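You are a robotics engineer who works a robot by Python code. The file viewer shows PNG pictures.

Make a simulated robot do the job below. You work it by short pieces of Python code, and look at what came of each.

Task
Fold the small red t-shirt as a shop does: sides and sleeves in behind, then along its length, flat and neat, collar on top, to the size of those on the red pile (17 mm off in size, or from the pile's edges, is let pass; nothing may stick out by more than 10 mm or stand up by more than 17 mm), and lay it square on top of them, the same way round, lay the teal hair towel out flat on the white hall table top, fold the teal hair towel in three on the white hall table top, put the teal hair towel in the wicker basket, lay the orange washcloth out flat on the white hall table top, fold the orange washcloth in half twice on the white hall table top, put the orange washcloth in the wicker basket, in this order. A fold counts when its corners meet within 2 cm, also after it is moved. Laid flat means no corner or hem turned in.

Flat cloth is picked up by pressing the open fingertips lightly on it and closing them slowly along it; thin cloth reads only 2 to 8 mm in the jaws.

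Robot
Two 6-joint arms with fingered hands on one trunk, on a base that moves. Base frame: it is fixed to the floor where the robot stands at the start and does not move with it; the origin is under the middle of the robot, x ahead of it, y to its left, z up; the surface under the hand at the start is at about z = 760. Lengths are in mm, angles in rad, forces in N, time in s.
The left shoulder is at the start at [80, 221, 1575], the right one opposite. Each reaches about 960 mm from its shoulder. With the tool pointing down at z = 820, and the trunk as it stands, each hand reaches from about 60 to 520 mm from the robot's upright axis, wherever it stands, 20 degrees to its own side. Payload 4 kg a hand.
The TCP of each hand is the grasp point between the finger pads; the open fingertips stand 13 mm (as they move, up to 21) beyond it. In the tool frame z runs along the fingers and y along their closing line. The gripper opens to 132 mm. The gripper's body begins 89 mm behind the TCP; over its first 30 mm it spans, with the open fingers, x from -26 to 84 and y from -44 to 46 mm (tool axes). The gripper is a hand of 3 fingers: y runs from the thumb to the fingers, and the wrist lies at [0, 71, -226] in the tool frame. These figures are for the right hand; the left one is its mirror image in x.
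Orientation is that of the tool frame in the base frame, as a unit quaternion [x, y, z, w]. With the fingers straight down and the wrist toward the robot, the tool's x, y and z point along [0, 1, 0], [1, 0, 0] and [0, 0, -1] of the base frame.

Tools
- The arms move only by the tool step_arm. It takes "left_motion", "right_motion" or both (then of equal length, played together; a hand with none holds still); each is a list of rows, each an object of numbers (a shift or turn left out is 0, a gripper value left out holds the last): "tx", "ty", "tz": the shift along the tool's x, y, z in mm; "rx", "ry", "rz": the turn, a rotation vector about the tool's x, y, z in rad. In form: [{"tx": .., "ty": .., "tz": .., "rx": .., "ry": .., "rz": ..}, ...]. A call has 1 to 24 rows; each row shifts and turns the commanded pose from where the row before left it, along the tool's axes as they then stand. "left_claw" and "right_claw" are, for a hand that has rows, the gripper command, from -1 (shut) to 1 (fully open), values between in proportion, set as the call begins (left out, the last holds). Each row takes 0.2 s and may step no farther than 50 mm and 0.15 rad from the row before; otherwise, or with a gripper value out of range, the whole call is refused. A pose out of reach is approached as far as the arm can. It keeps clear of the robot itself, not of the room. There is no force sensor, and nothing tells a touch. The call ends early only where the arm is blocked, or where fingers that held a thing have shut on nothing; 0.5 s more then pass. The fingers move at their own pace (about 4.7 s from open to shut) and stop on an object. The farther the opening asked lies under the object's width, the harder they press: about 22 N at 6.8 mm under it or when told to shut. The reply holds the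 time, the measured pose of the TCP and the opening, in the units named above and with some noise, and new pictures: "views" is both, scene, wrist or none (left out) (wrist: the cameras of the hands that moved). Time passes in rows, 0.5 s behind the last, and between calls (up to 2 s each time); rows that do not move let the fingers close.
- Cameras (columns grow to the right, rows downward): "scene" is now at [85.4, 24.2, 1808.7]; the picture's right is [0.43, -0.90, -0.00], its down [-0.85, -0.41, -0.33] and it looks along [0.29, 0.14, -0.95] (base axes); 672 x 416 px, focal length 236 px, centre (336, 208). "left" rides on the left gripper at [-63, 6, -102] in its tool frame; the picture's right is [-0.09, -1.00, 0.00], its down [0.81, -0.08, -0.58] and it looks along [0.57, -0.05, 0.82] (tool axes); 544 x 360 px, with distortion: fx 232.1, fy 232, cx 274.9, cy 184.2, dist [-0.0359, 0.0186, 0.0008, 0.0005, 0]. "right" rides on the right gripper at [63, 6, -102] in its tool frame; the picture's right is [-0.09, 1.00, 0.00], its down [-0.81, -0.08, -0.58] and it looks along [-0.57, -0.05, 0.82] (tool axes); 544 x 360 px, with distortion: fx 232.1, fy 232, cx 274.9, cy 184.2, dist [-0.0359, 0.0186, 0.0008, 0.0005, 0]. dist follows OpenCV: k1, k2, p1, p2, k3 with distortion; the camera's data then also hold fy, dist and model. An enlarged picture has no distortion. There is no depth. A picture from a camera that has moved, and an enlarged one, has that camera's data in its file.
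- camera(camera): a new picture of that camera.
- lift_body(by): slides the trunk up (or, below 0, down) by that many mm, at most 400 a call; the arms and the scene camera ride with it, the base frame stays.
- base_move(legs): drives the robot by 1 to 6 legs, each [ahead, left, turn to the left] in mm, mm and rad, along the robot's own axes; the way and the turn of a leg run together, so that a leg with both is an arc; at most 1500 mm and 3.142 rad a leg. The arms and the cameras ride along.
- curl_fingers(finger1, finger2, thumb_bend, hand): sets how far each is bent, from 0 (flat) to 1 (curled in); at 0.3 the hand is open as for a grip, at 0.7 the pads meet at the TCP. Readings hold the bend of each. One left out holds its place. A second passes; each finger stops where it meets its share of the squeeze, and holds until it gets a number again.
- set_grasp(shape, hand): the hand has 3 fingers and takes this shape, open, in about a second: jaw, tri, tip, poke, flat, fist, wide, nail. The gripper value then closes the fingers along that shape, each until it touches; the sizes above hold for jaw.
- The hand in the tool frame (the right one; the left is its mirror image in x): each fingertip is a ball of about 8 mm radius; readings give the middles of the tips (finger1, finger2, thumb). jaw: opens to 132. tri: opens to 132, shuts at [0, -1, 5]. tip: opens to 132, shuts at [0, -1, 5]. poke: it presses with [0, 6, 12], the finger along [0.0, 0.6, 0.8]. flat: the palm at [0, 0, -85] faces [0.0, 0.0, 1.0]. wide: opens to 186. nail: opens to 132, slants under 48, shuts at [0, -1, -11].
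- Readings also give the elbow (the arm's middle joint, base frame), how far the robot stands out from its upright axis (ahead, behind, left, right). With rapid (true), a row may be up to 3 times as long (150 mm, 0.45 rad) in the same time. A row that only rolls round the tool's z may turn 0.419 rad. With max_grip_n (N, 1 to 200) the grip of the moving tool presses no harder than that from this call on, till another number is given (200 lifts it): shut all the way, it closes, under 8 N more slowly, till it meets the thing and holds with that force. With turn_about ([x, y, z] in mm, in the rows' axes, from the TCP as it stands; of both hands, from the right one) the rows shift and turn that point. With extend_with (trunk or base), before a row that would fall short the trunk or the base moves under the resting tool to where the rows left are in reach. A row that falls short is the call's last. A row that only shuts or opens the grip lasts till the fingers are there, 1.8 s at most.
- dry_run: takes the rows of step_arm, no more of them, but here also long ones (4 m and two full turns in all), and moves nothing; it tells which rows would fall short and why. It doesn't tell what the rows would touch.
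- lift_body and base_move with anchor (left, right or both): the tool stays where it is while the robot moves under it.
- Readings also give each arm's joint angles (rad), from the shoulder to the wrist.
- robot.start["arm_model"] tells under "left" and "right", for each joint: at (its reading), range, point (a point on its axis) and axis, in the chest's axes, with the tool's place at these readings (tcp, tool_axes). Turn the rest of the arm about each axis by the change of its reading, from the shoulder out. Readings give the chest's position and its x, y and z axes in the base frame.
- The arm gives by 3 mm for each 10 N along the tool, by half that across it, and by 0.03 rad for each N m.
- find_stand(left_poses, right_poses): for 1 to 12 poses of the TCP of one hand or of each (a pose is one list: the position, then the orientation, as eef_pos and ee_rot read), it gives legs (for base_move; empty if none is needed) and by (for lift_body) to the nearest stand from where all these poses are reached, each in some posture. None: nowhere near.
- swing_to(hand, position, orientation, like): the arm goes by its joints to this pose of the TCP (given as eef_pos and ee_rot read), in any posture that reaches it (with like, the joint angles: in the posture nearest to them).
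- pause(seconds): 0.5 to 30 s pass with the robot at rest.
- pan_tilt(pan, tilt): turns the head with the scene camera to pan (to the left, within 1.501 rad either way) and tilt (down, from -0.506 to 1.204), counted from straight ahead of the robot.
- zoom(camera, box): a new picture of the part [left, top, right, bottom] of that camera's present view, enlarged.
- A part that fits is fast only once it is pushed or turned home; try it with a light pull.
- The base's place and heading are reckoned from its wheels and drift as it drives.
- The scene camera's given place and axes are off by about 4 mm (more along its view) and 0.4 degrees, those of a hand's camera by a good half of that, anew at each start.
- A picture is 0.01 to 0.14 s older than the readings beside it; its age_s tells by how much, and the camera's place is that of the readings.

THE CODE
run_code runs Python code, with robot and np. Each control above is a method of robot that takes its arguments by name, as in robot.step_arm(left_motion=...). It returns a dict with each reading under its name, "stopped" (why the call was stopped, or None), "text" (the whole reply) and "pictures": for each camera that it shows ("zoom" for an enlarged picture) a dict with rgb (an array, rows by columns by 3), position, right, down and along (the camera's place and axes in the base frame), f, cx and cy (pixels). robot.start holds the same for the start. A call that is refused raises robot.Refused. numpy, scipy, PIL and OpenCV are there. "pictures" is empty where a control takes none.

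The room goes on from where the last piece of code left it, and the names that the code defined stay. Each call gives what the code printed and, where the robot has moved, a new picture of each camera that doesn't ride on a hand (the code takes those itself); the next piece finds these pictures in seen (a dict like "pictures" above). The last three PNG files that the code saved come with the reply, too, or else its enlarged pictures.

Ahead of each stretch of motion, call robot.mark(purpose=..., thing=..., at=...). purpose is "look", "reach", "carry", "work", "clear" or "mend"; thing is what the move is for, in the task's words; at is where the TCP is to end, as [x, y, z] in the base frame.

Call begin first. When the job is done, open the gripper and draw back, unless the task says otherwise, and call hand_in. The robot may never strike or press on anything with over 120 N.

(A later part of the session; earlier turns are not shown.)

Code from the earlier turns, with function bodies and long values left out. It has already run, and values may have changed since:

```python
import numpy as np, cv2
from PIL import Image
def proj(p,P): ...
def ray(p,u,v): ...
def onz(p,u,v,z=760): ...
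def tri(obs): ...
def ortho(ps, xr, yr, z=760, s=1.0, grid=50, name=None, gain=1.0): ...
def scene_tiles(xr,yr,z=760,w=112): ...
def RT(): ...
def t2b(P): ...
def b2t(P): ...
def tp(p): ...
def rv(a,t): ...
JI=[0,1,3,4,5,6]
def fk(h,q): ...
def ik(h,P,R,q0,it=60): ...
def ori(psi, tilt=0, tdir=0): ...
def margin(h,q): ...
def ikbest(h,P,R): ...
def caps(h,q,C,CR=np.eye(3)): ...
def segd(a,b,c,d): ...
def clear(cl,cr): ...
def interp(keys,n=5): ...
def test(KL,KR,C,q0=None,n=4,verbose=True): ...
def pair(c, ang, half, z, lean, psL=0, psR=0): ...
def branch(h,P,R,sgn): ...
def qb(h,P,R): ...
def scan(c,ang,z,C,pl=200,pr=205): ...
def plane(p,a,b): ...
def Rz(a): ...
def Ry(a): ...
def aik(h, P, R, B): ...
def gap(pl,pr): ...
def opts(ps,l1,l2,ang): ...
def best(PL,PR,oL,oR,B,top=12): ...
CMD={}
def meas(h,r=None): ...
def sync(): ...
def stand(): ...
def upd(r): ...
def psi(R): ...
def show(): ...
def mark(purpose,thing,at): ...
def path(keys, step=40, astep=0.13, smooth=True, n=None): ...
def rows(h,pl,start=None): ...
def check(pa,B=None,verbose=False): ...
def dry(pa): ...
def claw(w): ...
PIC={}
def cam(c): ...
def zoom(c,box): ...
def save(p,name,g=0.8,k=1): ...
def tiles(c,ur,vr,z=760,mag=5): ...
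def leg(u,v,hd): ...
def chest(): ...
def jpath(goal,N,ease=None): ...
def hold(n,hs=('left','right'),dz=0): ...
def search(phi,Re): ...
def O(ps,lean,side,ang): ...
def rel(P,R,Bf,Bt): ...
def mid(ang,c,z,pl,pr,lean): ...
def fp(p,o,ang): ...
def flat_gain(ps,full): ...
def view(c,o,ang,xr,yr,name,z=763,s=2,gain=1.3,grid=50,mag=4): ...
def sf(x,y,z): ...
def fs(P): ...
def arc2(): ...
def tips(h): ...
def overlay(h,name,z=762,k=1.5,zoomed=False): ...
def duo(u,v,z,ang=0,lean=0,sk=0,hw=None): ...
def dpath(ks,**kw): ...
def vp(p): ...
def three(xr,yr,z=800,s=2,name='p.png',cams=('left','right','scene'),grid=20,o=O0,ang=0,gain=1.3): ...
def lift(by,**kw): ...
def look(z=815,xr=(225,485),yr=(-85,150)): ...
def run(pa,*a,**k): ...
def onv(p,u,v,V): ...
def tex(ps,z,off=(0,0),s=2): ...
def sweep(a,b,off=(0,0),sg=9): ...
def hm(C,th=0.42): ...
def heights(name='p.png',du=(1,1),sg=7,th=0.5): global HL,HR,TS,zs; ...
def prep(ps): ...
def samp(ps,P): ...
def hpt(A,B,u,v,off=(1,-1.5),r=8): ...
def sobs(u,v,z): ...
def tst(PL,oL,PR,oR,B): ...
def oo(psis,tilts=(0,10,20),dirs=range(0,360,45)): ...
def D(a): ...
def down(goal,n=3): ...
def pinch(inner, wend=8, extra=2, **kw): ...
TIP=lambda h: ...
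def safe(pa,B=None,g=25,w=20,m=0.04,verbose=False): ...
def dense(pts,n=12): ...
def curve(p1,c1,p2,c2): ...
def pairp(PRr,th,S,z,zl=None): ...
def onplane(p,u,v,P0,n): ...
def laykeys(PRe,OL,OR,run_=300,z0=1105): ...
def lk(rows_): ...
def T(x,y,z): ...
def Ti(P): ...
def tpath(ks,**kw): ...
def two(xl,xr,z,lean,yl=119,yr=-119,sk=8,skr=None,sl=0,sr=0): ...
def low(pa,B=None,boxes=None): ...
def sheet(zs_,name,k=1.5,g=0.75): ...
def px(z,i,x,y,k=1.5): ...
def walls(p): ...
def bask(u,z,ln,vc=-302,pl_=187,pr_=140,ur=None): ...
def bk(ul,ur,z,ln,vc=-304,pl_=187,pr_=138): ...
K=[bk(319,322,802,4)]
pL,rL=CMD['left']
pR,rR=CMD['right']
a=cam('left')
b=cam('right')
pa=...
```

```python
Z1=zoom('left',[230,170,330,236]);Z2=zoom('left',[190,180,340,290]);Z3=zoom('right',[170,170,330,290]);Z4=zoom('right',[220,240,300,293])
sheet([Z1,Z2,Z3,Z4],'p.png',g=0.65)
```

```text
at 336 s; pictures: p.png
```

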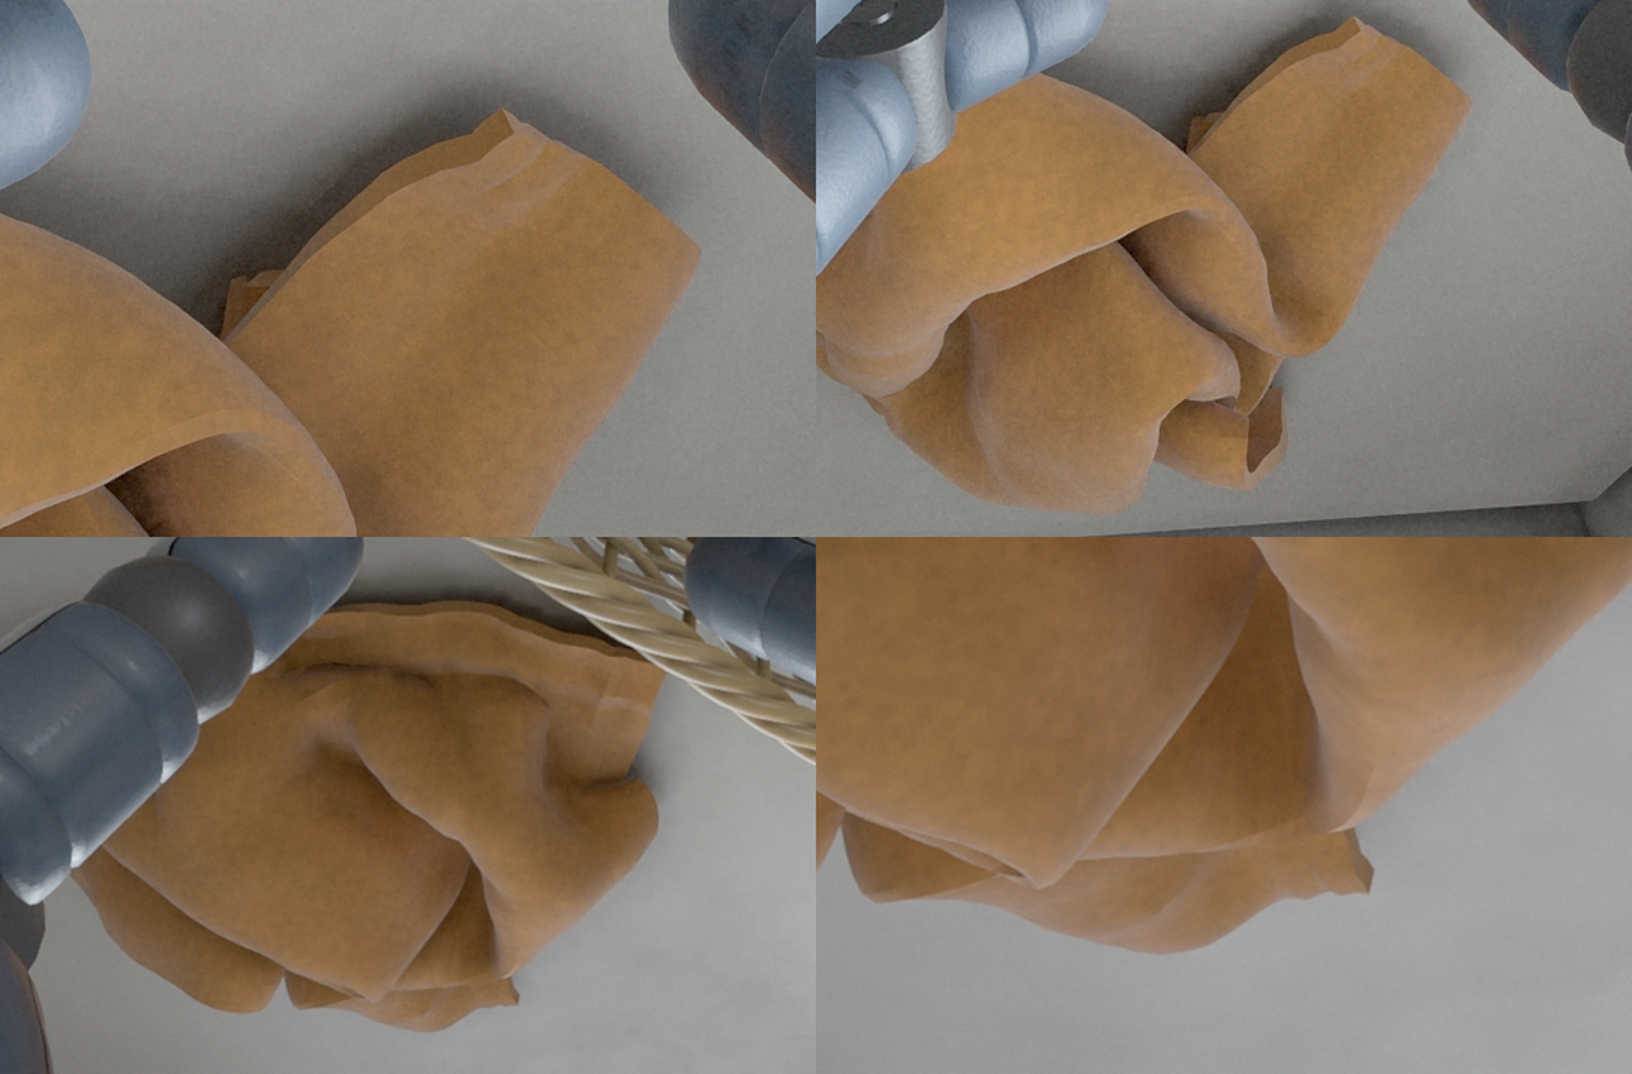

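```python
cam('scene')
X,e=tri([px(Z1,0,508,117),px(Z4,3,1371,882)]);print('R',np.round(X,1),np.round(e,1))
print('R2',tri([px(Z1,0,508,117),sobs(680,-197.5,775)]))
print('bend',tri([px(Z1,0,699,250),sobs(719,-219,775)]))
print('edge mid',tri([px(Z1,0,400,175),sobs(667,-213,775)]))
print('low layer',np.round(onz(*px(Z1,0,232,280),764)))
three((620,760),(-300,-160),z=778,s=3.6,name='p.png',cams=('left','scene'),grid=20,gain=1.8)
for cz in(1400,1340,1300):
  for o in[(205,0,0),(205,8,120),(190,10,110),(235,10,140),(160,10,100)]:
    q,m,p=aik('left',np.array([685,-220,776.]),ori(*o)[None],(*stand()[:3],cz));print(cz,o,np.round(q[0][JI],2).tolist(),'%.2f'%m[0])
```

```text
R [ 681.6 -195.2  771.6] [0.2 0.2]
R2 (array([ 684.4, -199.3,  767.4]), [np.float64(0.4941568829848262), np.float64(0.49415688298474403)])
bend (array([ 721.8, -220.4,  769.8]), [np.float64(0.6610730226997281), np.float64(0.6610730226995171)])
edge mid (array([ 674.9, -216.3,  762.6]), [np.float64(0.05474968407134707), np.float64(0.05474968407122183)])
low layer [ 656. -239.  764.]
1400 (205, 0, 0) [-0.44, 0.92, 0.21, -0.79, -1.02, -1.53] -0.42
1400 (205, 8, 120) [-0.43, 0.9, 0.21, -0.83, -0.89, -1.42] -0.26
1400 (190, 10, 110) [-0.4, 0.88, 0.21, -0.82, -0.66, -1.61] -0.15
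1400 (235, 10, 140) [-0.45, 0.92, 0.21, -0.76, -1.22, -1.02] -0.41
1400 (160, 10, 100) [-0.34, 0.86, 0.21, -0.43, -0.31, -2.39] -0.07
1340 (205, 0, 0) [-0.44, 0.99, 0.21, -0.76, -1.07, -1.59] -0.22
1340 (205, 8, 120) [-0.43, 0.97, 0.21, -0.79, -0.94, -1.48] -0.06
1340 (190, 10, 110) [-0.4, 0.76, 0.62, -0.62, -0.88, -1.88] 0.06
1340 (235, 10, 140) [-0.45, 0.99, 0.21, -0.74, -1.27, -1.07] -0.22
1340 (160, 10, 100) [-0.34, 0.67, 0.77, -0.21, -0.66, -2.64] 0.15
1300 (205, 0, 0) [-0.44, 1.04, 0.21, -0.74, -1.1, -1.63] -0.11
1300 (205, 8, 120) [-0.43, 0.82, 0.63, -0.68, -1.14, -1.69] 0.06
1300 (190, 10, 110) [-0.4, 0.71, 0.82, -0.56, -1.01, -1.99] 0.18
1300 (235, 10, 140) [-0.45, 1.04, 0.21, -0.73, -1.31, -1.11] -0.10
1300 (160, 10, 100) [-0.34, 0.64, 0.94, -0.18, -0.8, -2.68] 0.27
at 336 s; pictures: p.png
```

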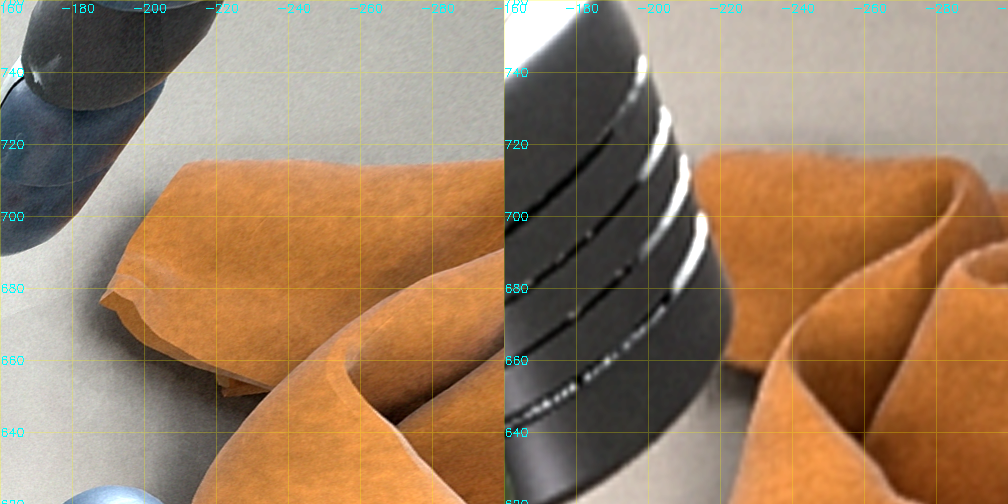

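```python
oW=ori(155,12,125);E0=np.array([673.2,-209.4,0]);PW=E0+D(-25)*(33-23.5)+[0,0,778]
print(PW,tst(PW,oW,*CMD['right'],(*stand()[:3],1335)))
mark('reach','orange washcloth: far left corner',PW)
lift(-120,anchor='both')
pa=path({'left':[(PW+[-18,35,58],ori(165,13,130)),(PW+[0,0,28],oW)]},step=32);safe(pa);assert low(pa)>20
run(pa,L=31);show();print(np.round(tips('left'),1))
three((620,760),(-300,-160),z=771,s=3.6,name='p.png',cams=('left',),grid=20,gain=1.6)
save(cam('left'),'l.png',0.8,2)
```

```text
[ 681.8 -213.4  778. ] L [-0.35, 0.57, 0.94, -0.21, -0.64, -2.74] 0.26 R [-0.08, 0.19, 1.96, -0.38, -1.52, -2.69] 0.32 gap 167 wall 97
rows 5 margin L 0.24@4 R 0.32@0 gap 147@0 wall 97@0 jump 0.20 0.00
clear of table, pile, basket [90, 101, 105]
left [ 681.6 -212.3  806.2] err [-0.3  1.1  0.2] psi 156 rot err 0.003 w 30.5 tips [[-11.6, 23.3, 5.7], [11.6, 23.0, 5.0], [-0.5, -25.3, 4.2]] [0.61, 0.61, 0.61]
right [ 450.3 -363.7  910.8] err [0.3 1.3 0.8] psi 132 rot err 0.004 w 37.0 tips [[11.7, 27.5, 5.4], [-11.7, 27.4, 4.8], [-0.5, -27.5, 4.1]] [0.59, 0.59, 0.59]
stand [  -1.1   40.6  -19.5 1336.3] t 340.2
[[ 666.3 -193.4  795.2]
 [ 656.6 -214.2  798.4]
 [ 704.9 -222.9  806.6]]
at 340 s; pictures: scene, p.png, l.png
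```

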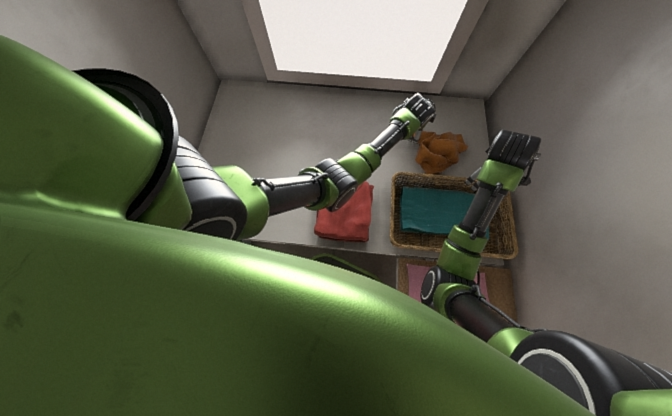

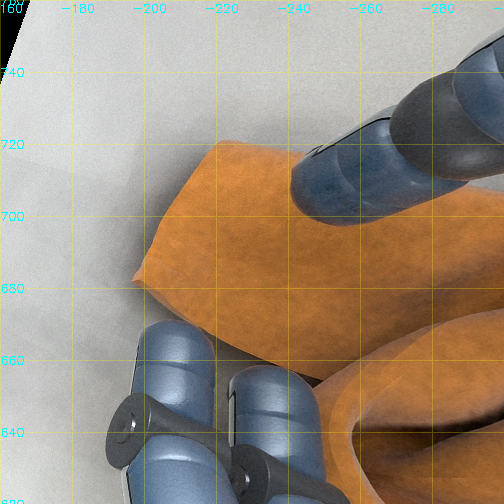

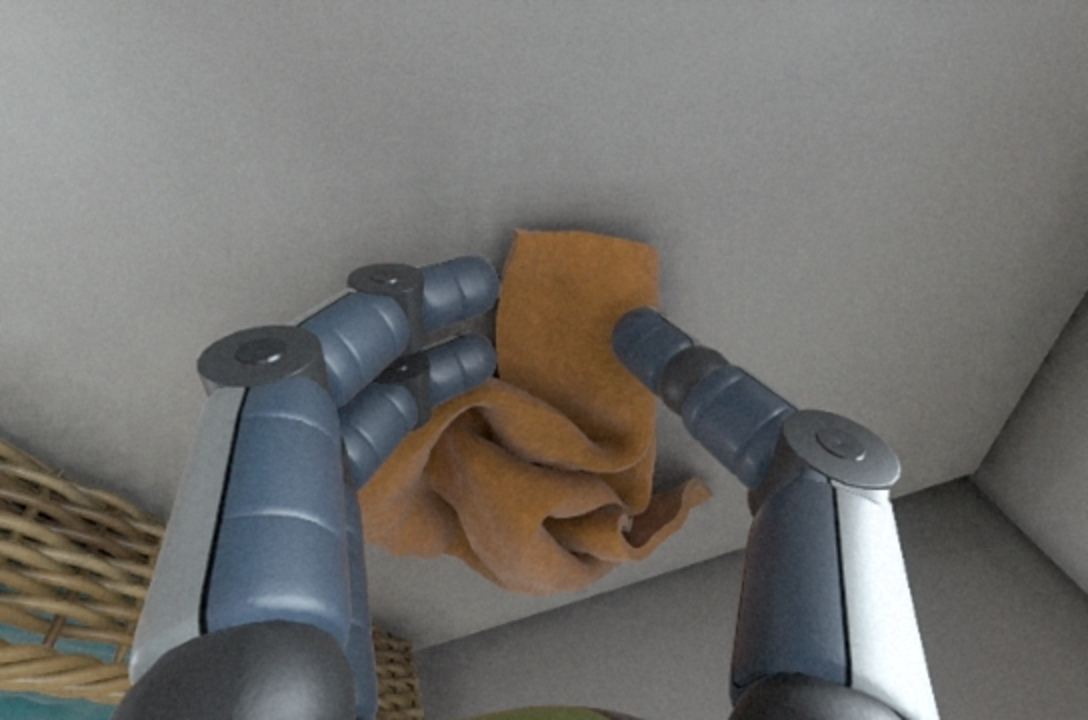

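```python
PW=PW+[-1,-3,1.3]
down({'left':(PW,oW)},2);print(np.round(tips('left'),1))
pinch({'left':-1},wend=4);show()
sheet([zoom('left',[170,70,400,222]),cam('left')],'p.png')
```

```text
[[ 665.6 -197.   768.3]
 [ 655.8 -217.8  771.6]
 [ 704.2 -226.4  779.8]]
left [ 693.7 -221.   778.8] err [ 0.4  1.1 -0.5] psi 156 rot err 0.006 w 0.0 tips [[-11.6, 2.8, 5.3], [11.4, 1.6, 4.7], [-0.1, 0.1, 2.9]] [0.72, 0.72, 0.7]
right [ 450.5 -363.9  910.6] err [0.5 1.1 0.6] psi 132 rot err 0.004 w 37.0 tips [[11.7, 27.5, 5.4], [-11.7, 27.4, 4.8], [-0.5, -27.5, 4.1]] [0.59, 0.59, 0.59]
stand [  -1.1   40.6  -19.5 1336.3] t 343.8
at 344 s; pictures: scene, p.png
```

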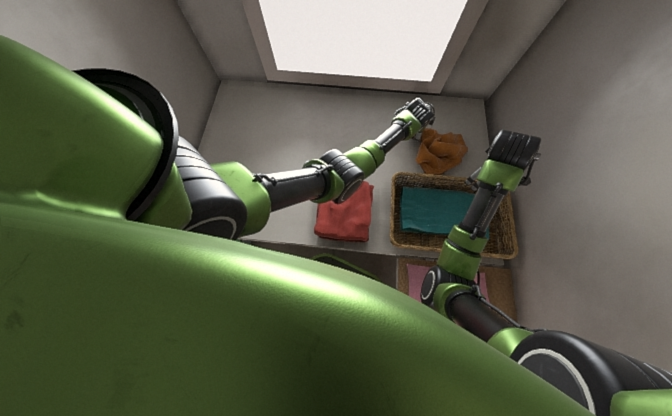

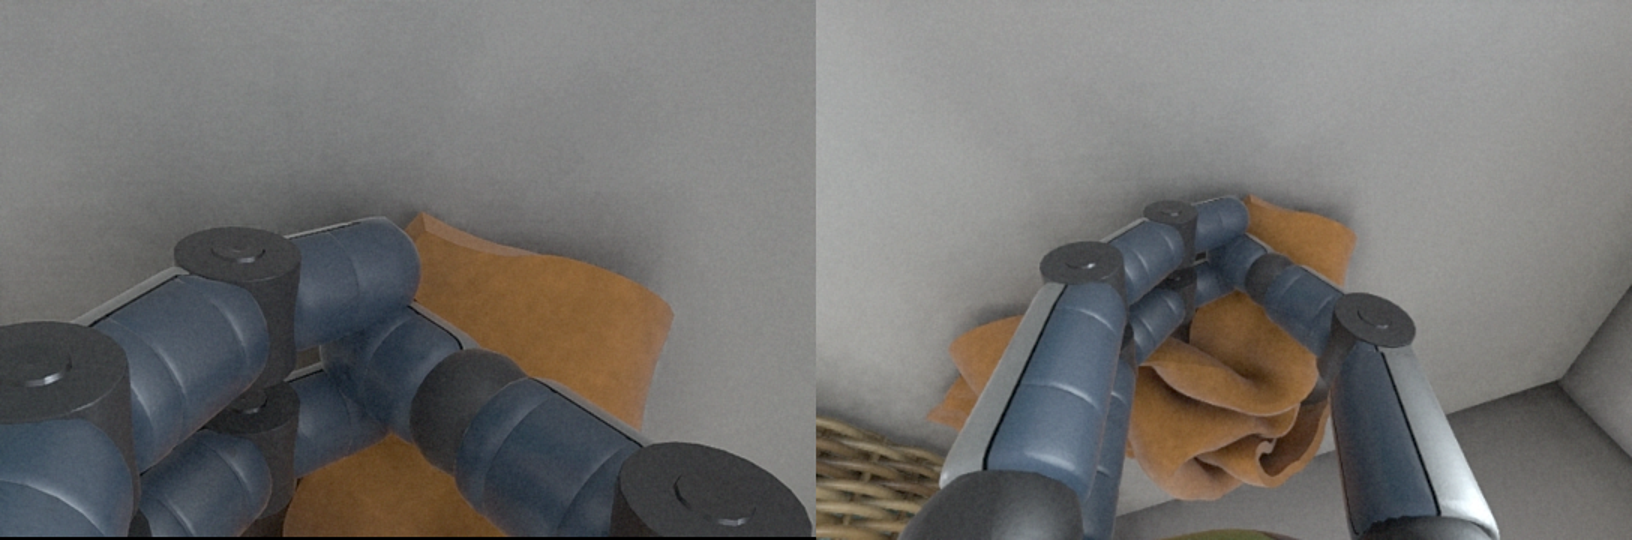

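```python
mark('mend','orange washcloth: far left corner',CMD['left'][0]+[0,0,16])
P0_,_=CMD['left'];oW=ori(156,5,125)
pa=path({'left':[(P0_+[0,0,10],CMD['left'][1]),(P0_+[0,0,18],oW)]},n=7);safe(pa);run(pa,L=36);show();print(np.round(tips('left'),1))
three((640,780),(-300,-160),z=767,s=3.6,name='p.png',cams=('left',),grid=20,gain=1.6)
sheet([zoom('left',[170,70,400,222]),cam('left')],'l.png')
```

```text
rows 7 margin L 0.14@6 R 0.32@0 gap 154@6 wall 97@0 jump 0.03 0.00
left [ 692.9 -221.2  797.3] err [-0.4  0.9  0. ] psi 156 rot err 0.005 w 34.4 tips [[-11.6, 25.9, 6.3], [11.5, 25.3, 6.4], [-0.3, -26.9, 4.2]] [0.59, 0.59, 0.59]
right [ 450.4 -363.8  910.6] err [0.4 1.2 0.6] psi 132 rot err 0.004 w 37.0 tips [[11.7, 27.5, 5.4], [-11.7, 27.4, 4.8], [-0.5, -27.5, 4.1]] [0.59, 0.59, 0.59]
stand [  -1.1   40.6  -19.5 1336.3] t 345.8
[[ 674.3 -200.7  788.5]
 [ 665.4 -222.   789.6]
 [ 717.8 -232.   795.1]]
at 346 s; pictures: scene, p.png, l.png
```

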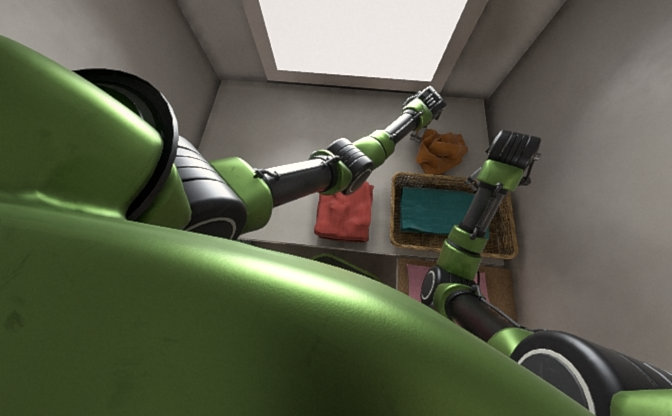

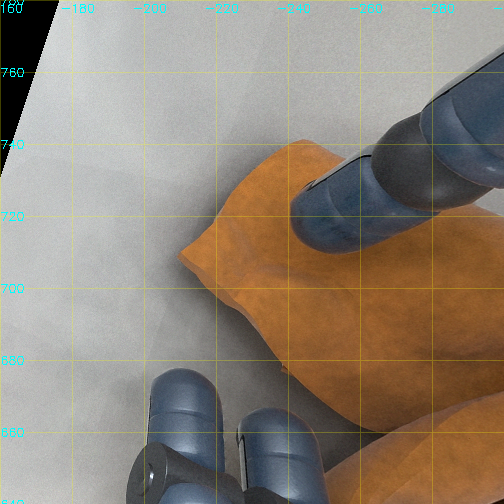

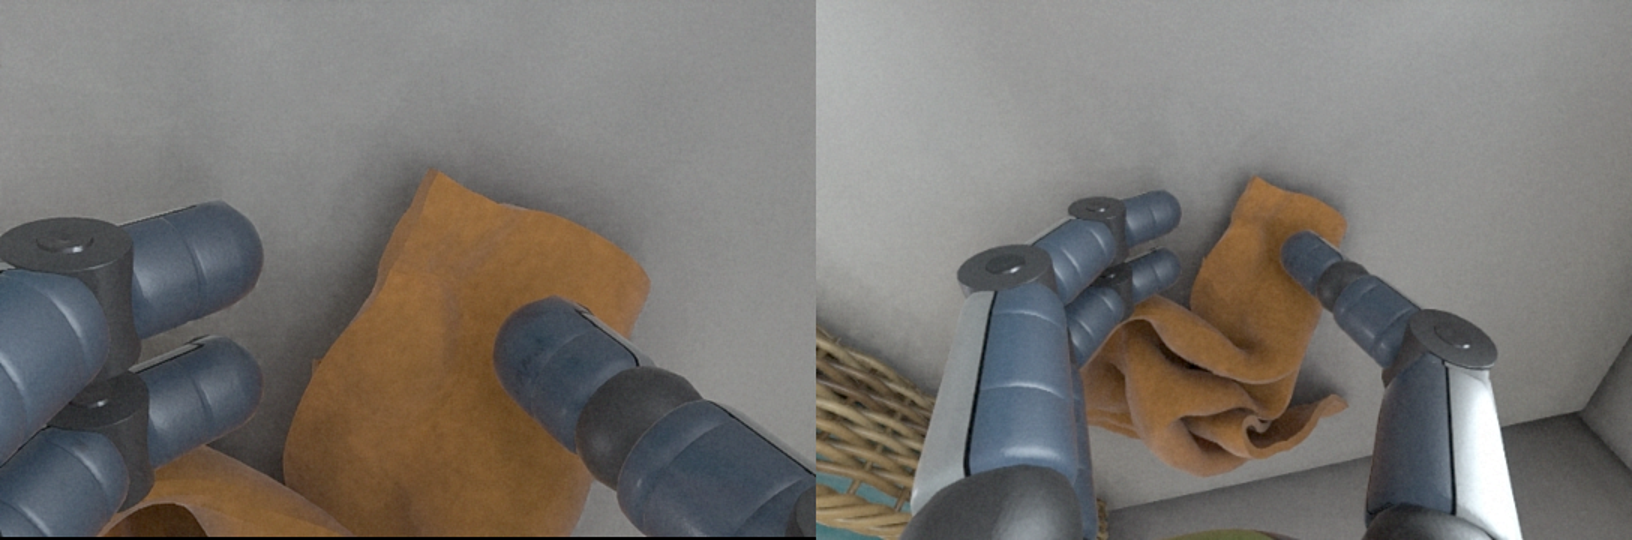

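```python
oW=ori(153,9,115);PW=np.array([705,-226.5,777.0])
print(tst(PW,oW,*CMD['right'],stand()),tst(PW+D(-27)*15,oW,*CMD['right'],stand()))
mark('mend','orange washcloth: far left corner',PW)
pa=path({'left':[(PW+[-1,0,17],oW),(PW,oW)]},step=12);safe(pa);run(pa);print(np.round(tips('left'),1));show()
sheet([zoom('left',[170,70,400,222]),cam('left')],'l.png')
```

```text
L [-0.33, 0.75, 0.63, -0.15, -0.56, -2.81] 0.07 R [-0.08, 0.19, 1.96, -0.38, -1.52, -2.68] 0.32 gap 174 wall 97 L [-0.33, 0.87, 0.4, -0.18, -0.45, -2.78] -0.02 R [-0.08, 0.19, 1.96, -0.38, -1.52, -2.68] 0.32 gap 174 wall 97
rows 3 margin L 0.07@2 R 0.32@0 gap 168@0 wall 97@0 jump 0.07 0.00
[[ 687.9 -203.5  770. ]
 [ 677.6 -225.   770.3]
 [ 729.3 -237.3  777.5]]
left [ 704.9 -225.1  778.5] err [-0.1  1.4  1.5] psi 154 rot err 0.007 w 34.7 tips [[-12.2, 25.7, 4.4], [11.5, 25.3, 6.4], [-0.3, -26.9, 4.2]] [0.59, 0.59, 0.59]
right [ 449.9 -363.6  910.8] err [-0.1  1.4  0.8] psi 132 rot err 0.004 w 37.0 tips [[11.7, 27.5, 5.4], [-11.7, 27.4, 4.8], [-0.5, -27.5, 4.1]] [0.59, 0.59, 0.59]
stand [  -1.1   40.6  -19.5 1336.4] t 347.0
at 347 s; pictures: scene, l.png
```

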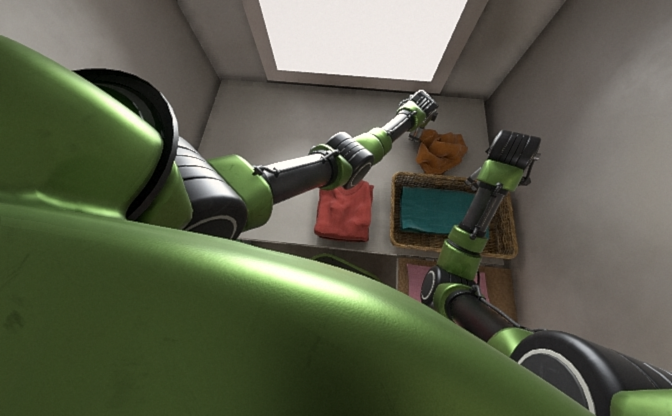

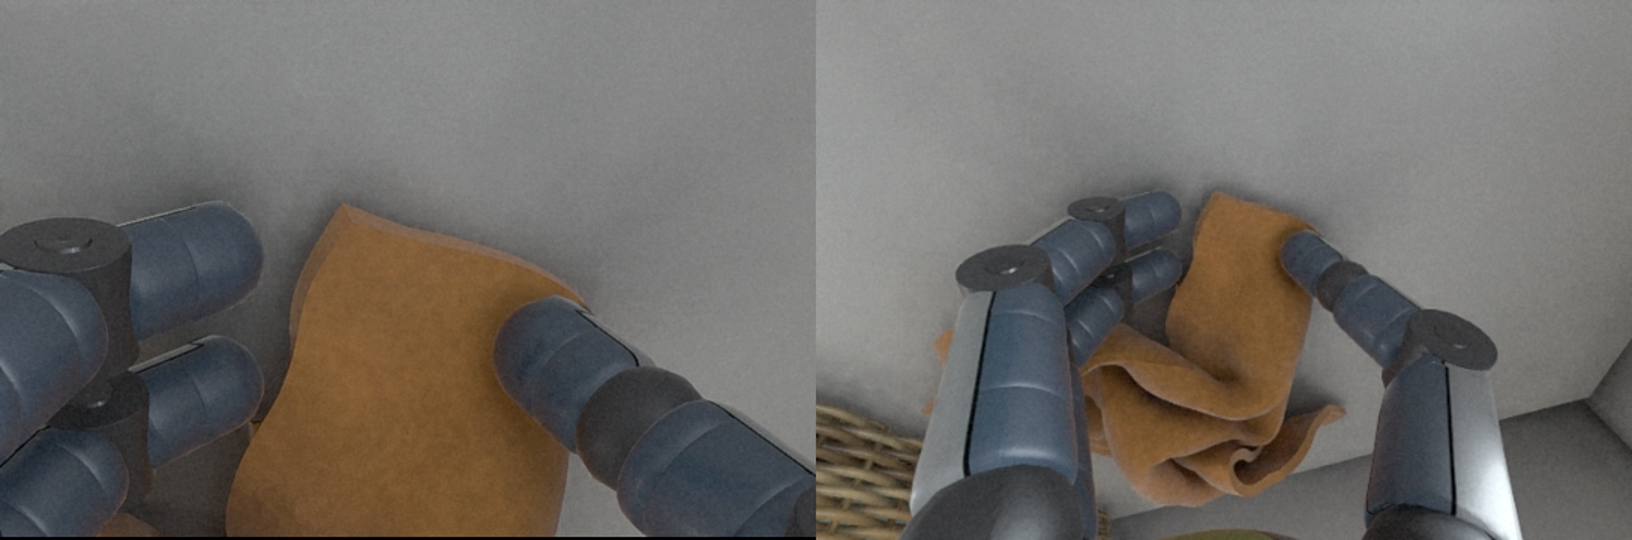

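```python
pa=path({'left':[(PW+D(-27)*7+[0,0,-2.0],ori(153,7.5,115))]},n=5);pa['left']+=[pa['left'][-1]]*3
check(pa);run(pa,L=0);show()
sheet([zoom('left',[170,70,400,222]),cam('left')],'l.png')
```

```text
rows 8 margin L -0.00@4 R 0.32@0 gap 174@4 wall 97@0 jump 0.04 0.00
left [ 711.4 -229.1  776.4] err [0.2 0.6 1.4] psi 153 rot err 0.006 w 0.0 tips [[-12.0, 5.5, 5.7], [12.2, 5.7, 6.2], [0.3, -10.0, 5.3]] [0.71, 0.7, 0.7]
right [ 450.3 -363.8  910.6] err [0.3 1.2 0.6] psi 132 rot err 0.004 w 37.0 tips [[11.7, 27.5, 5.4], [-11.7, 27.4, 4.8], [-0.5, -27.5, 4.1]] [0.59, 0.59, 0.59]
stand [  -1.1   40.6  -19.5 1336.3] t 349.2
at 349 s; pictures: scene, l.png
```

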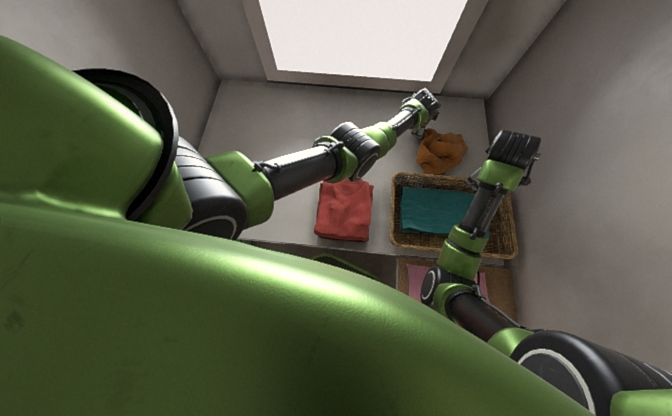

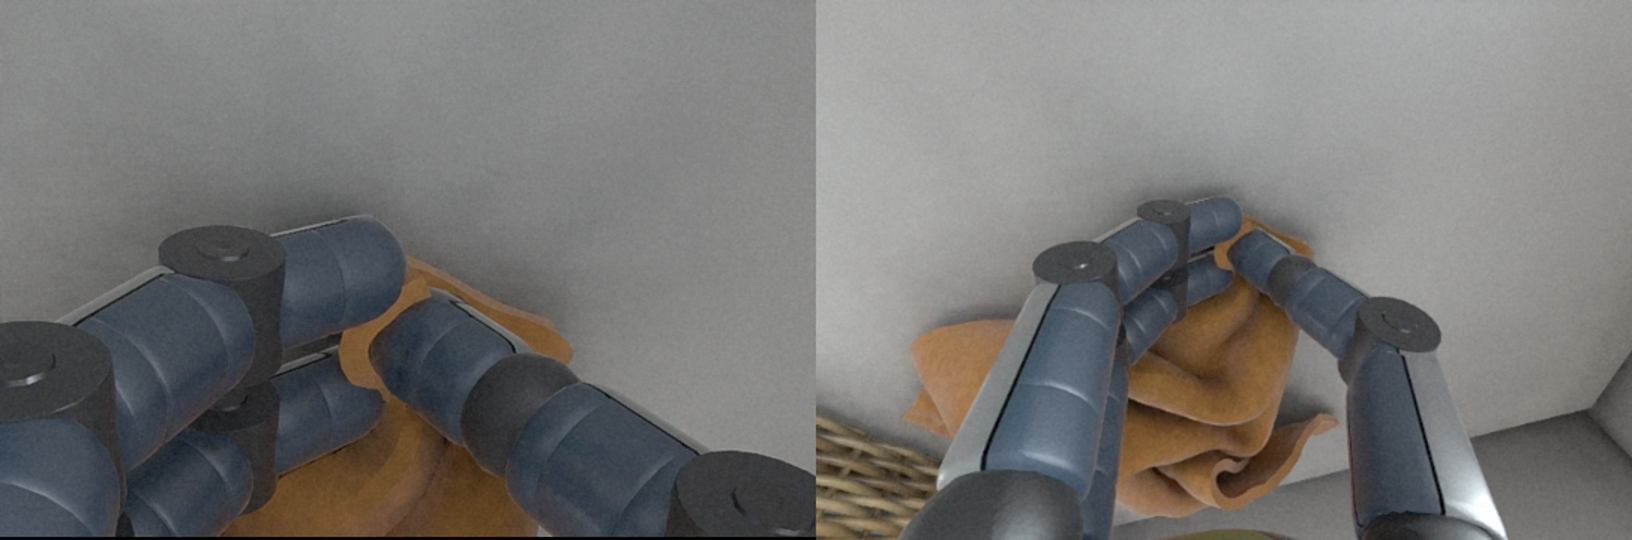

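```python
mark('work','orange washcloth: lift by two corners',[672,-50,825])
pa=path({'left':[(CMD['left'][0]+[-3,12,22],ori(155,9,120)),([672,-50,825],ori(180,12,130))],'right':[([475,-350,910],ori(128,3,60)),([548,-290,885],ori(112,6,20))]},step=26)
safe(pa);assert low(pa)>20;run(pa);show()
save(cam('left'),'l.png',0.8,2);save(cam('right'),'r.png',0.8,2)
view('scene',np.array([0.,0.]),0,(480,800),(-460,20),'t.png',z=768,s=2,gain=1.8,grid=50,mag=5)
```

```text
rows 8 margin L 0.13@0 R 0.35@7 gap 92@5 wall 114@0 jump 0.14 0.07
clear of table, pile, basket [80, 97, 142, 170, 175, 91]
left [671.8 -48.2 824.6] err [-0.2  1.8 -0.4] psi 181 rot err 0.005 w 0.0 tips [[-12.2, 3.8, 4.4], [12.1, 4.7, 5.2], [0.7, -6.7, 3.0]] [0.72, 0.71, 0.72]
right [ 548.6 -288.   884.8] err [ 0.6  2.  -0.2] psi 112 rot err 0.004 w 37.0 tips [[11.7, 27.5, 5.4], [-11.7, 27.4, 4.8], [-0.5, -27.5, 4.1]] [0.59, 0.59, 0.59]
stand [  -1.1   40.6  -19.5 1336.3] t 351.7
at 352 s; pictures: scene, l.png, r.png, t.png
```

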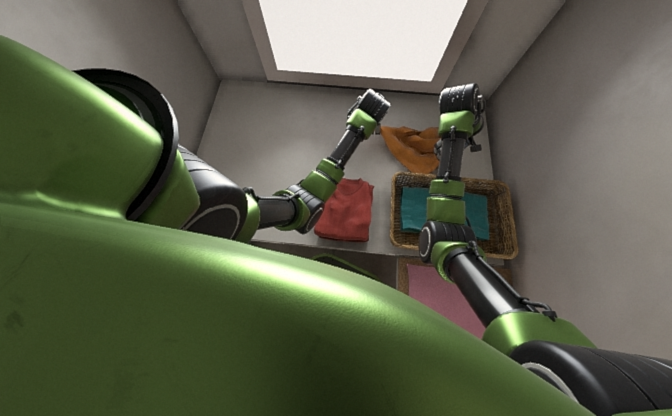

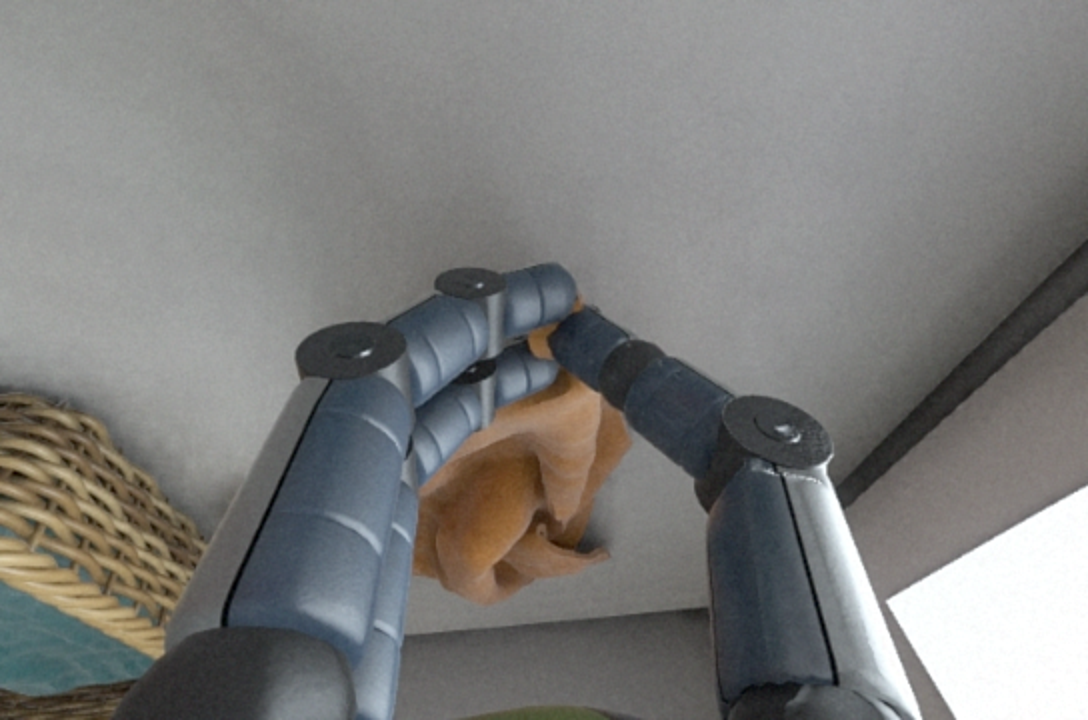

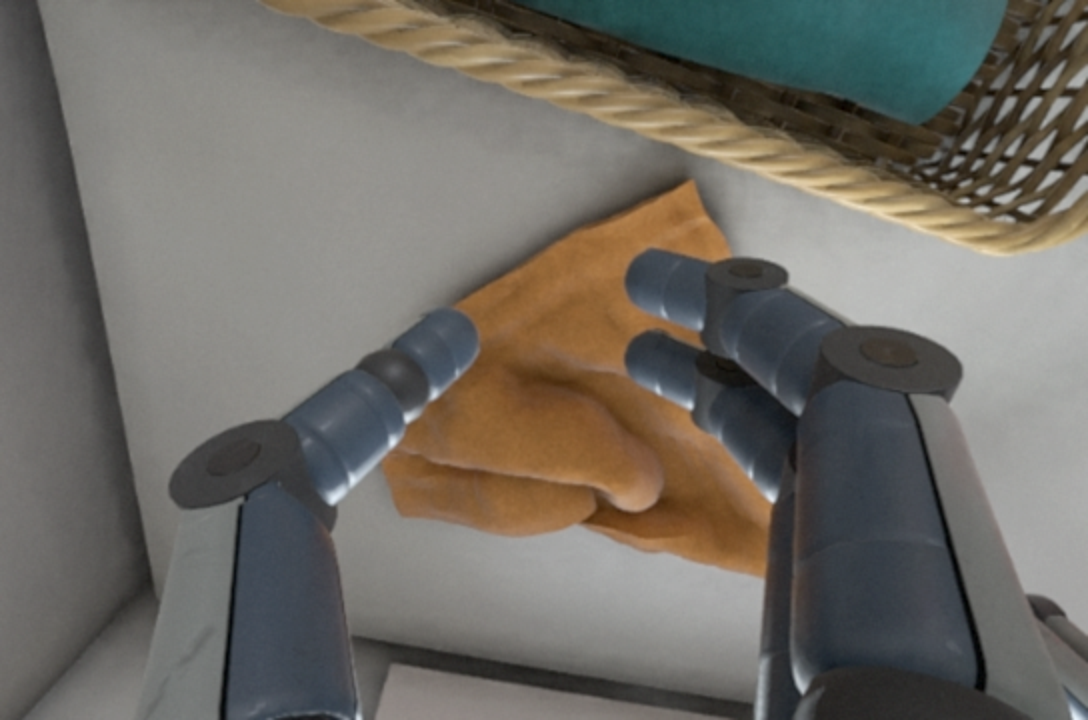

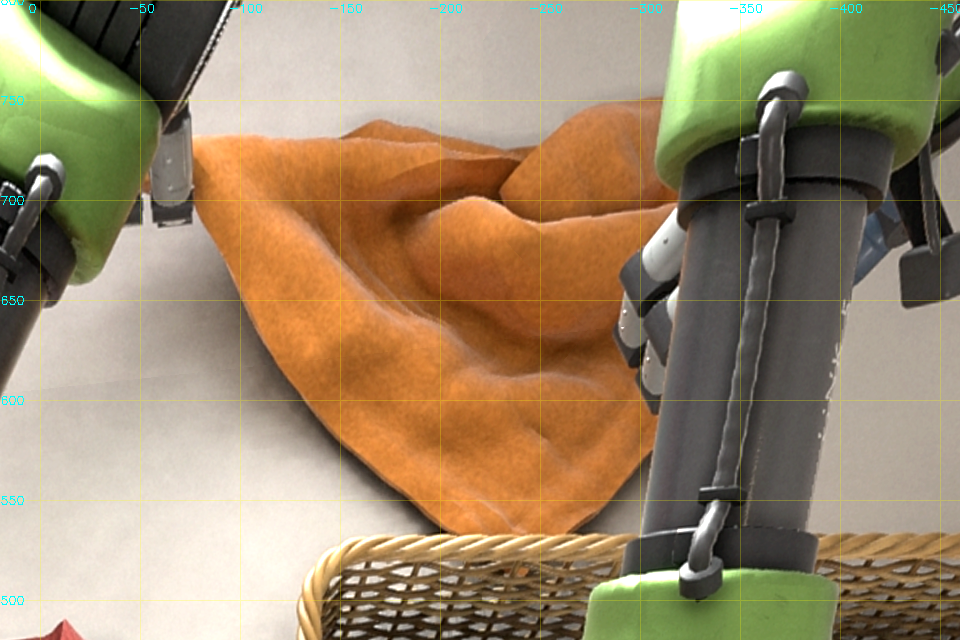

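```python
pr=PIC['right'];print([np.round(onz(pr,a/2,b/2,765)).tolist() for a,b in[(693,182),(722,235),(600,222),(470,295),(400,515)]])
sheet([zoom('left',[220,120,340,200]),zoom('right',[470,270,544,360])],'p.png',g=0.7)
three((480,640),(-320,-140),z=765,s=3,name='t.png',cams=('right',),grid=20)
```

```text
[[506.0, -233.0, 765.0], [524.0, -209.0, 765.0], [535.0, -268.0, 765.0], [589.0, -319.0, 765.0], [758.0, -333.0, 765.0]]
at 352 s; pictures: p.png, t.png
```

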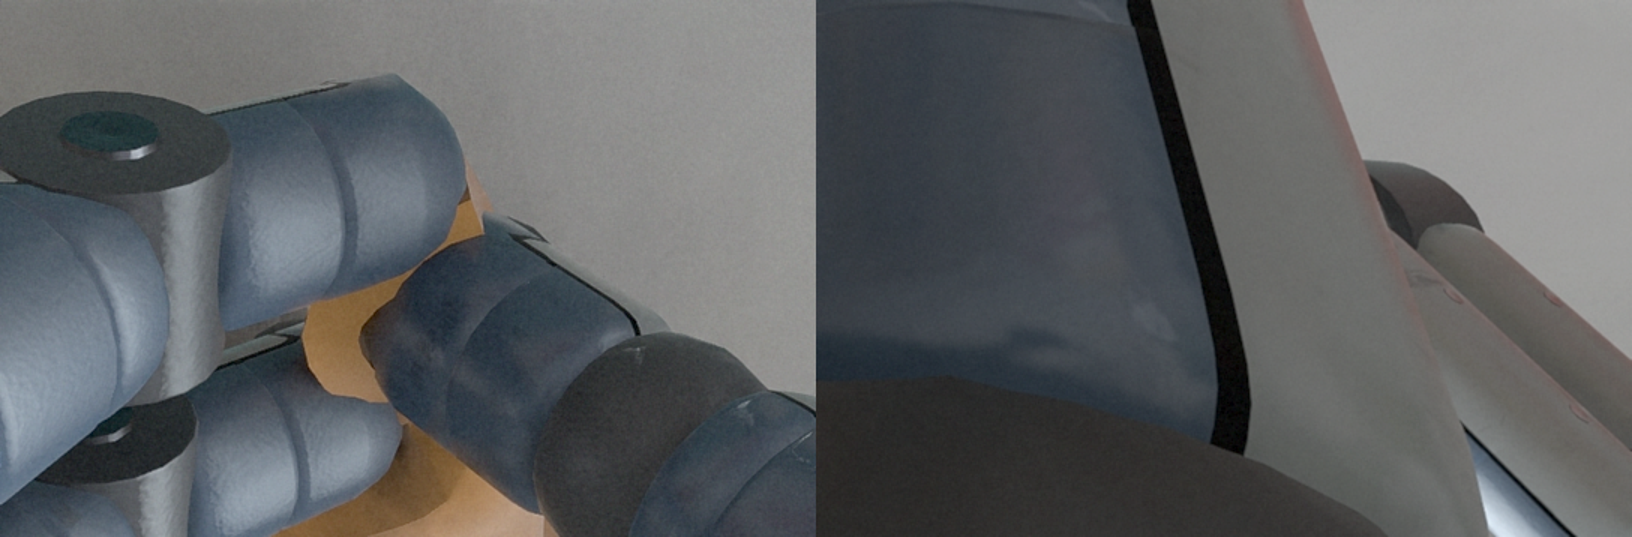

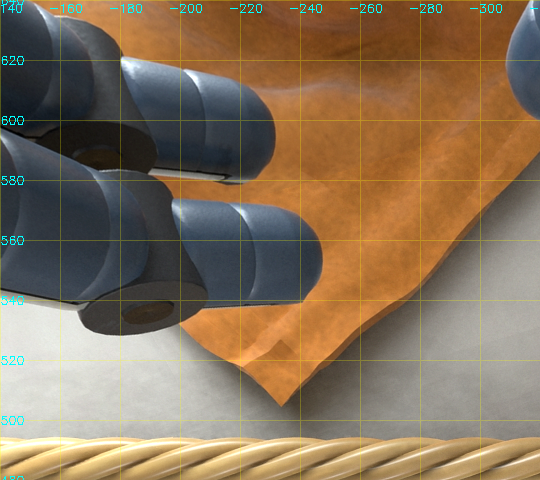

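```python
mark('carry','orange washcloth: away from the basket',[730,140,810])
pa=path({'left':[([715,0,815],ori(183,12,140)),([732,70,810],ori(186,12,150)),([733,140,810],ori(190,12,155))],'right':[([565,-240,885],ori(116,5,20)),([580,-170,880],ori(122,2,0)),([585,-95,862],ori(126,4,-100))]},step=26)
safe(pa);assert low(pa)>20;run(pa);show()
sheet([cam('left'),cam('right')],'p.png')
view('scene',np.array([0.,0.]),0,(480,860),(-300,220),'t.png',z=768,s=2,gain=1.8,grid=50,mag=5)
three((500,700),(-160,60),z=765,s=3,name='s.png',cams=('right',),grid=20)
```

```text
rows 9 margin L 0.29@8 R 0.35@0 gap 118@0 wall 149@7 jump 0.04 0.04
clear of table, pile, basket [94, 101, 172, 148, 133, 89]
left [732.9 142.4 809. ] err [-0.1  2.4 -1. ] psi 191 rot err 0.007 w 0.0 tips [[-12.2, 3.8, 4.4], [12.1, 4.7, 5.2], [0.7, -6.7, 3.0]] [0.72, 0.71, 0.72]
right [585.5 -92.9 861.9] err [ 0.5  2.1 -0.1] psi 126 rot err 0.006 w 37.0 tips [[11.7, 27.5, 5.4], [-11.7, 27.4, 4.8], [-0.5, -27.5, 4.1]] [0.59, 0.59, 0.59]
stand [  -1.1   40.6  -19.5 1336.3] t 355.0
at 355 s; pictures: scene, p.png, t.png, s.png
```

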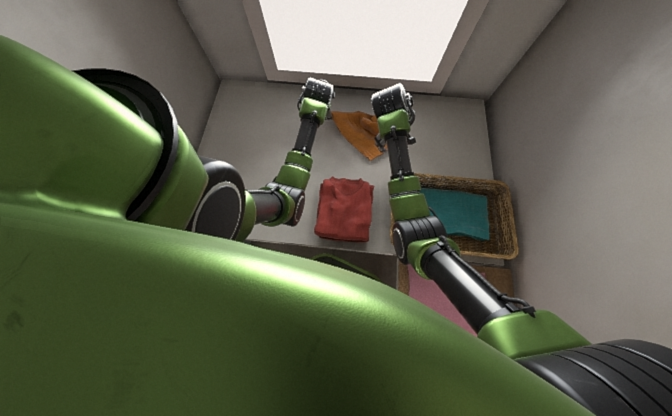

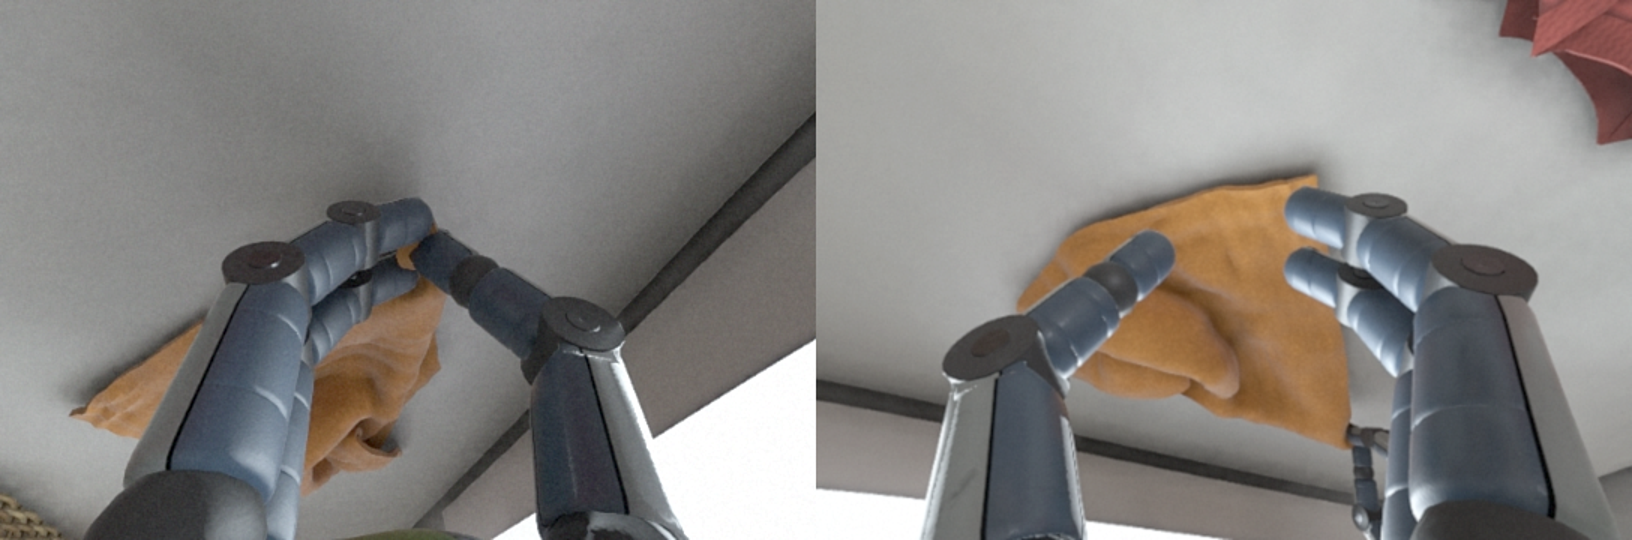

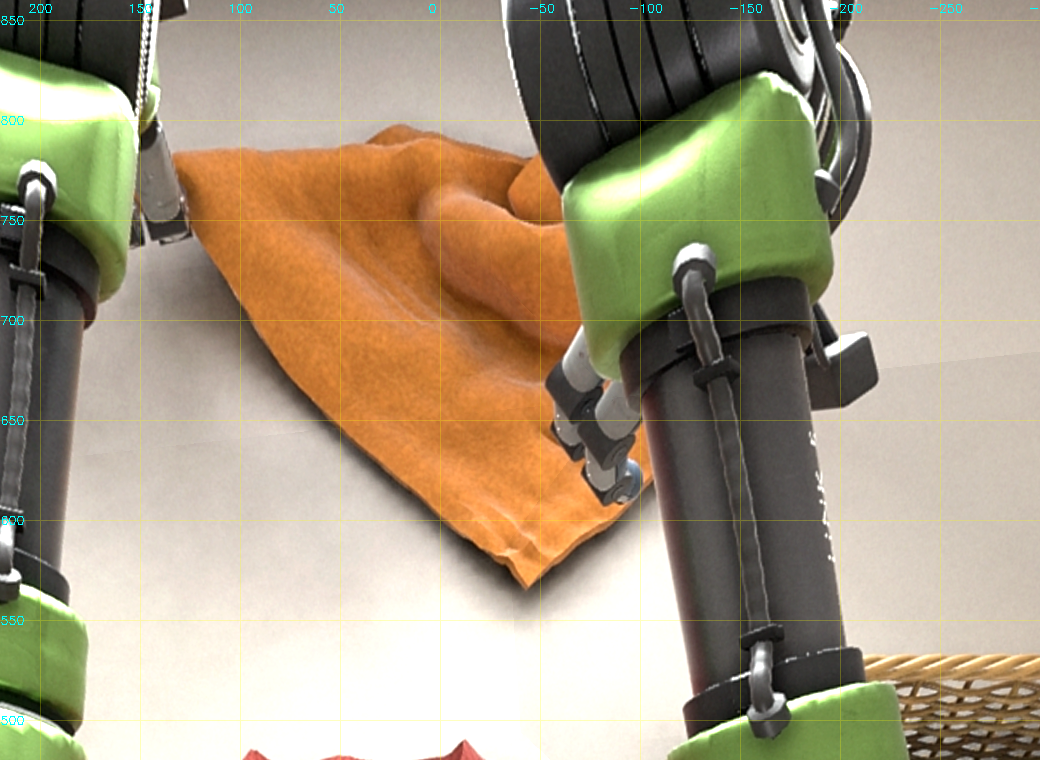

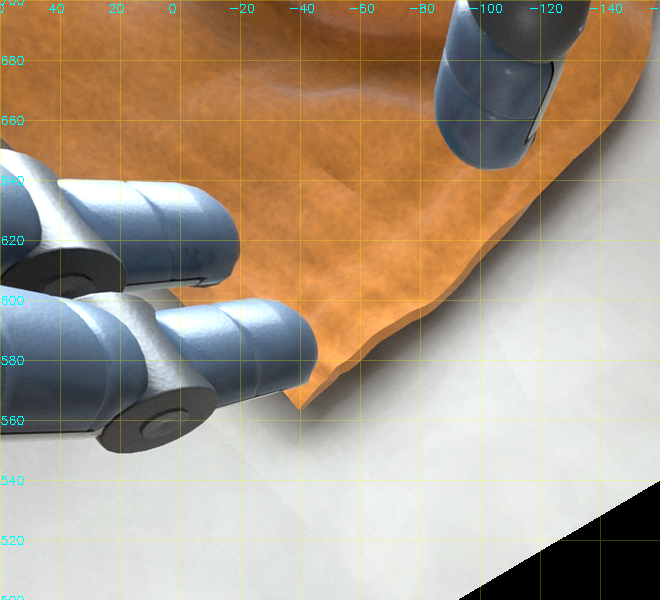

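```python
X,e=tri([(PIC['left'],70/1.5,413/1.5),(PIC['right'],500/1.5,176/1.5)]);print(np.round(X,1),e)
oP=ori(136,1,136);PP=np.array([587.5,-33.5,773.6])
print(tst(*CMD['left'],PP,oP,stand()))
mark('reach','orange washcloth: near corner',PP)
pa=path({'right':[(PP+[-1,-12,55],ori(133,1,180)),(PP+[0,0,24],oP)]},step=28);safe(pa);assert low(pa)>20
run(pa,R=35);show();print(np.round(tips('right'),1))
three((530,650),(-100,40),z=767,s=4,name='s.png',cams=('right',),grid=20)
```

```text
[564.9 -41.7 769.1] [np.float64(1.2629710560124838), np.float64(1.262971056012324)]
L [0.19, 0.26, 1.5, -0.21, -0.92, -2.71] 0.29 R [-0.72, 0.56, 0.99, -0.67, -1.28, -1.88] 0.32 gap 46 wall 149
rows 4 margin L 0.29@0 R 0.40@3 gap 45@3 wall 149@0 jump 0.00 0.08
clear of table, pile, basket [83, 79, 55]
left [732.9 142.4 809.1] err [-0.1  2.4 -0.9] psi 191 rot err 0.007 w 0.0 tips [[-12.2, 3.8, 4.4], [12.1, 4.7, 5.2], [0.7, -6.7, 3.0]] [0.72, 0.71, 0.72]
right [587.7 -32.3 797.9] err [0.2 1.2 0.3] psi 136 rot err 0.004 w 34.7 tips [[11.8, 26.3, 3.9], [-12.6, 25.8, 4.7], [0.3, -27.4, 3.9]] [0.59, 0.59, 0.6]
stand [  -1.1   40.6  -19.5 1336.3] t 356.3
[[560.7 -22.5 793.6]
 [578.   -5.4 792.7]
 [607.2 -51.7 794.5]]
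at 356 s; pictures: scene, s.png
```

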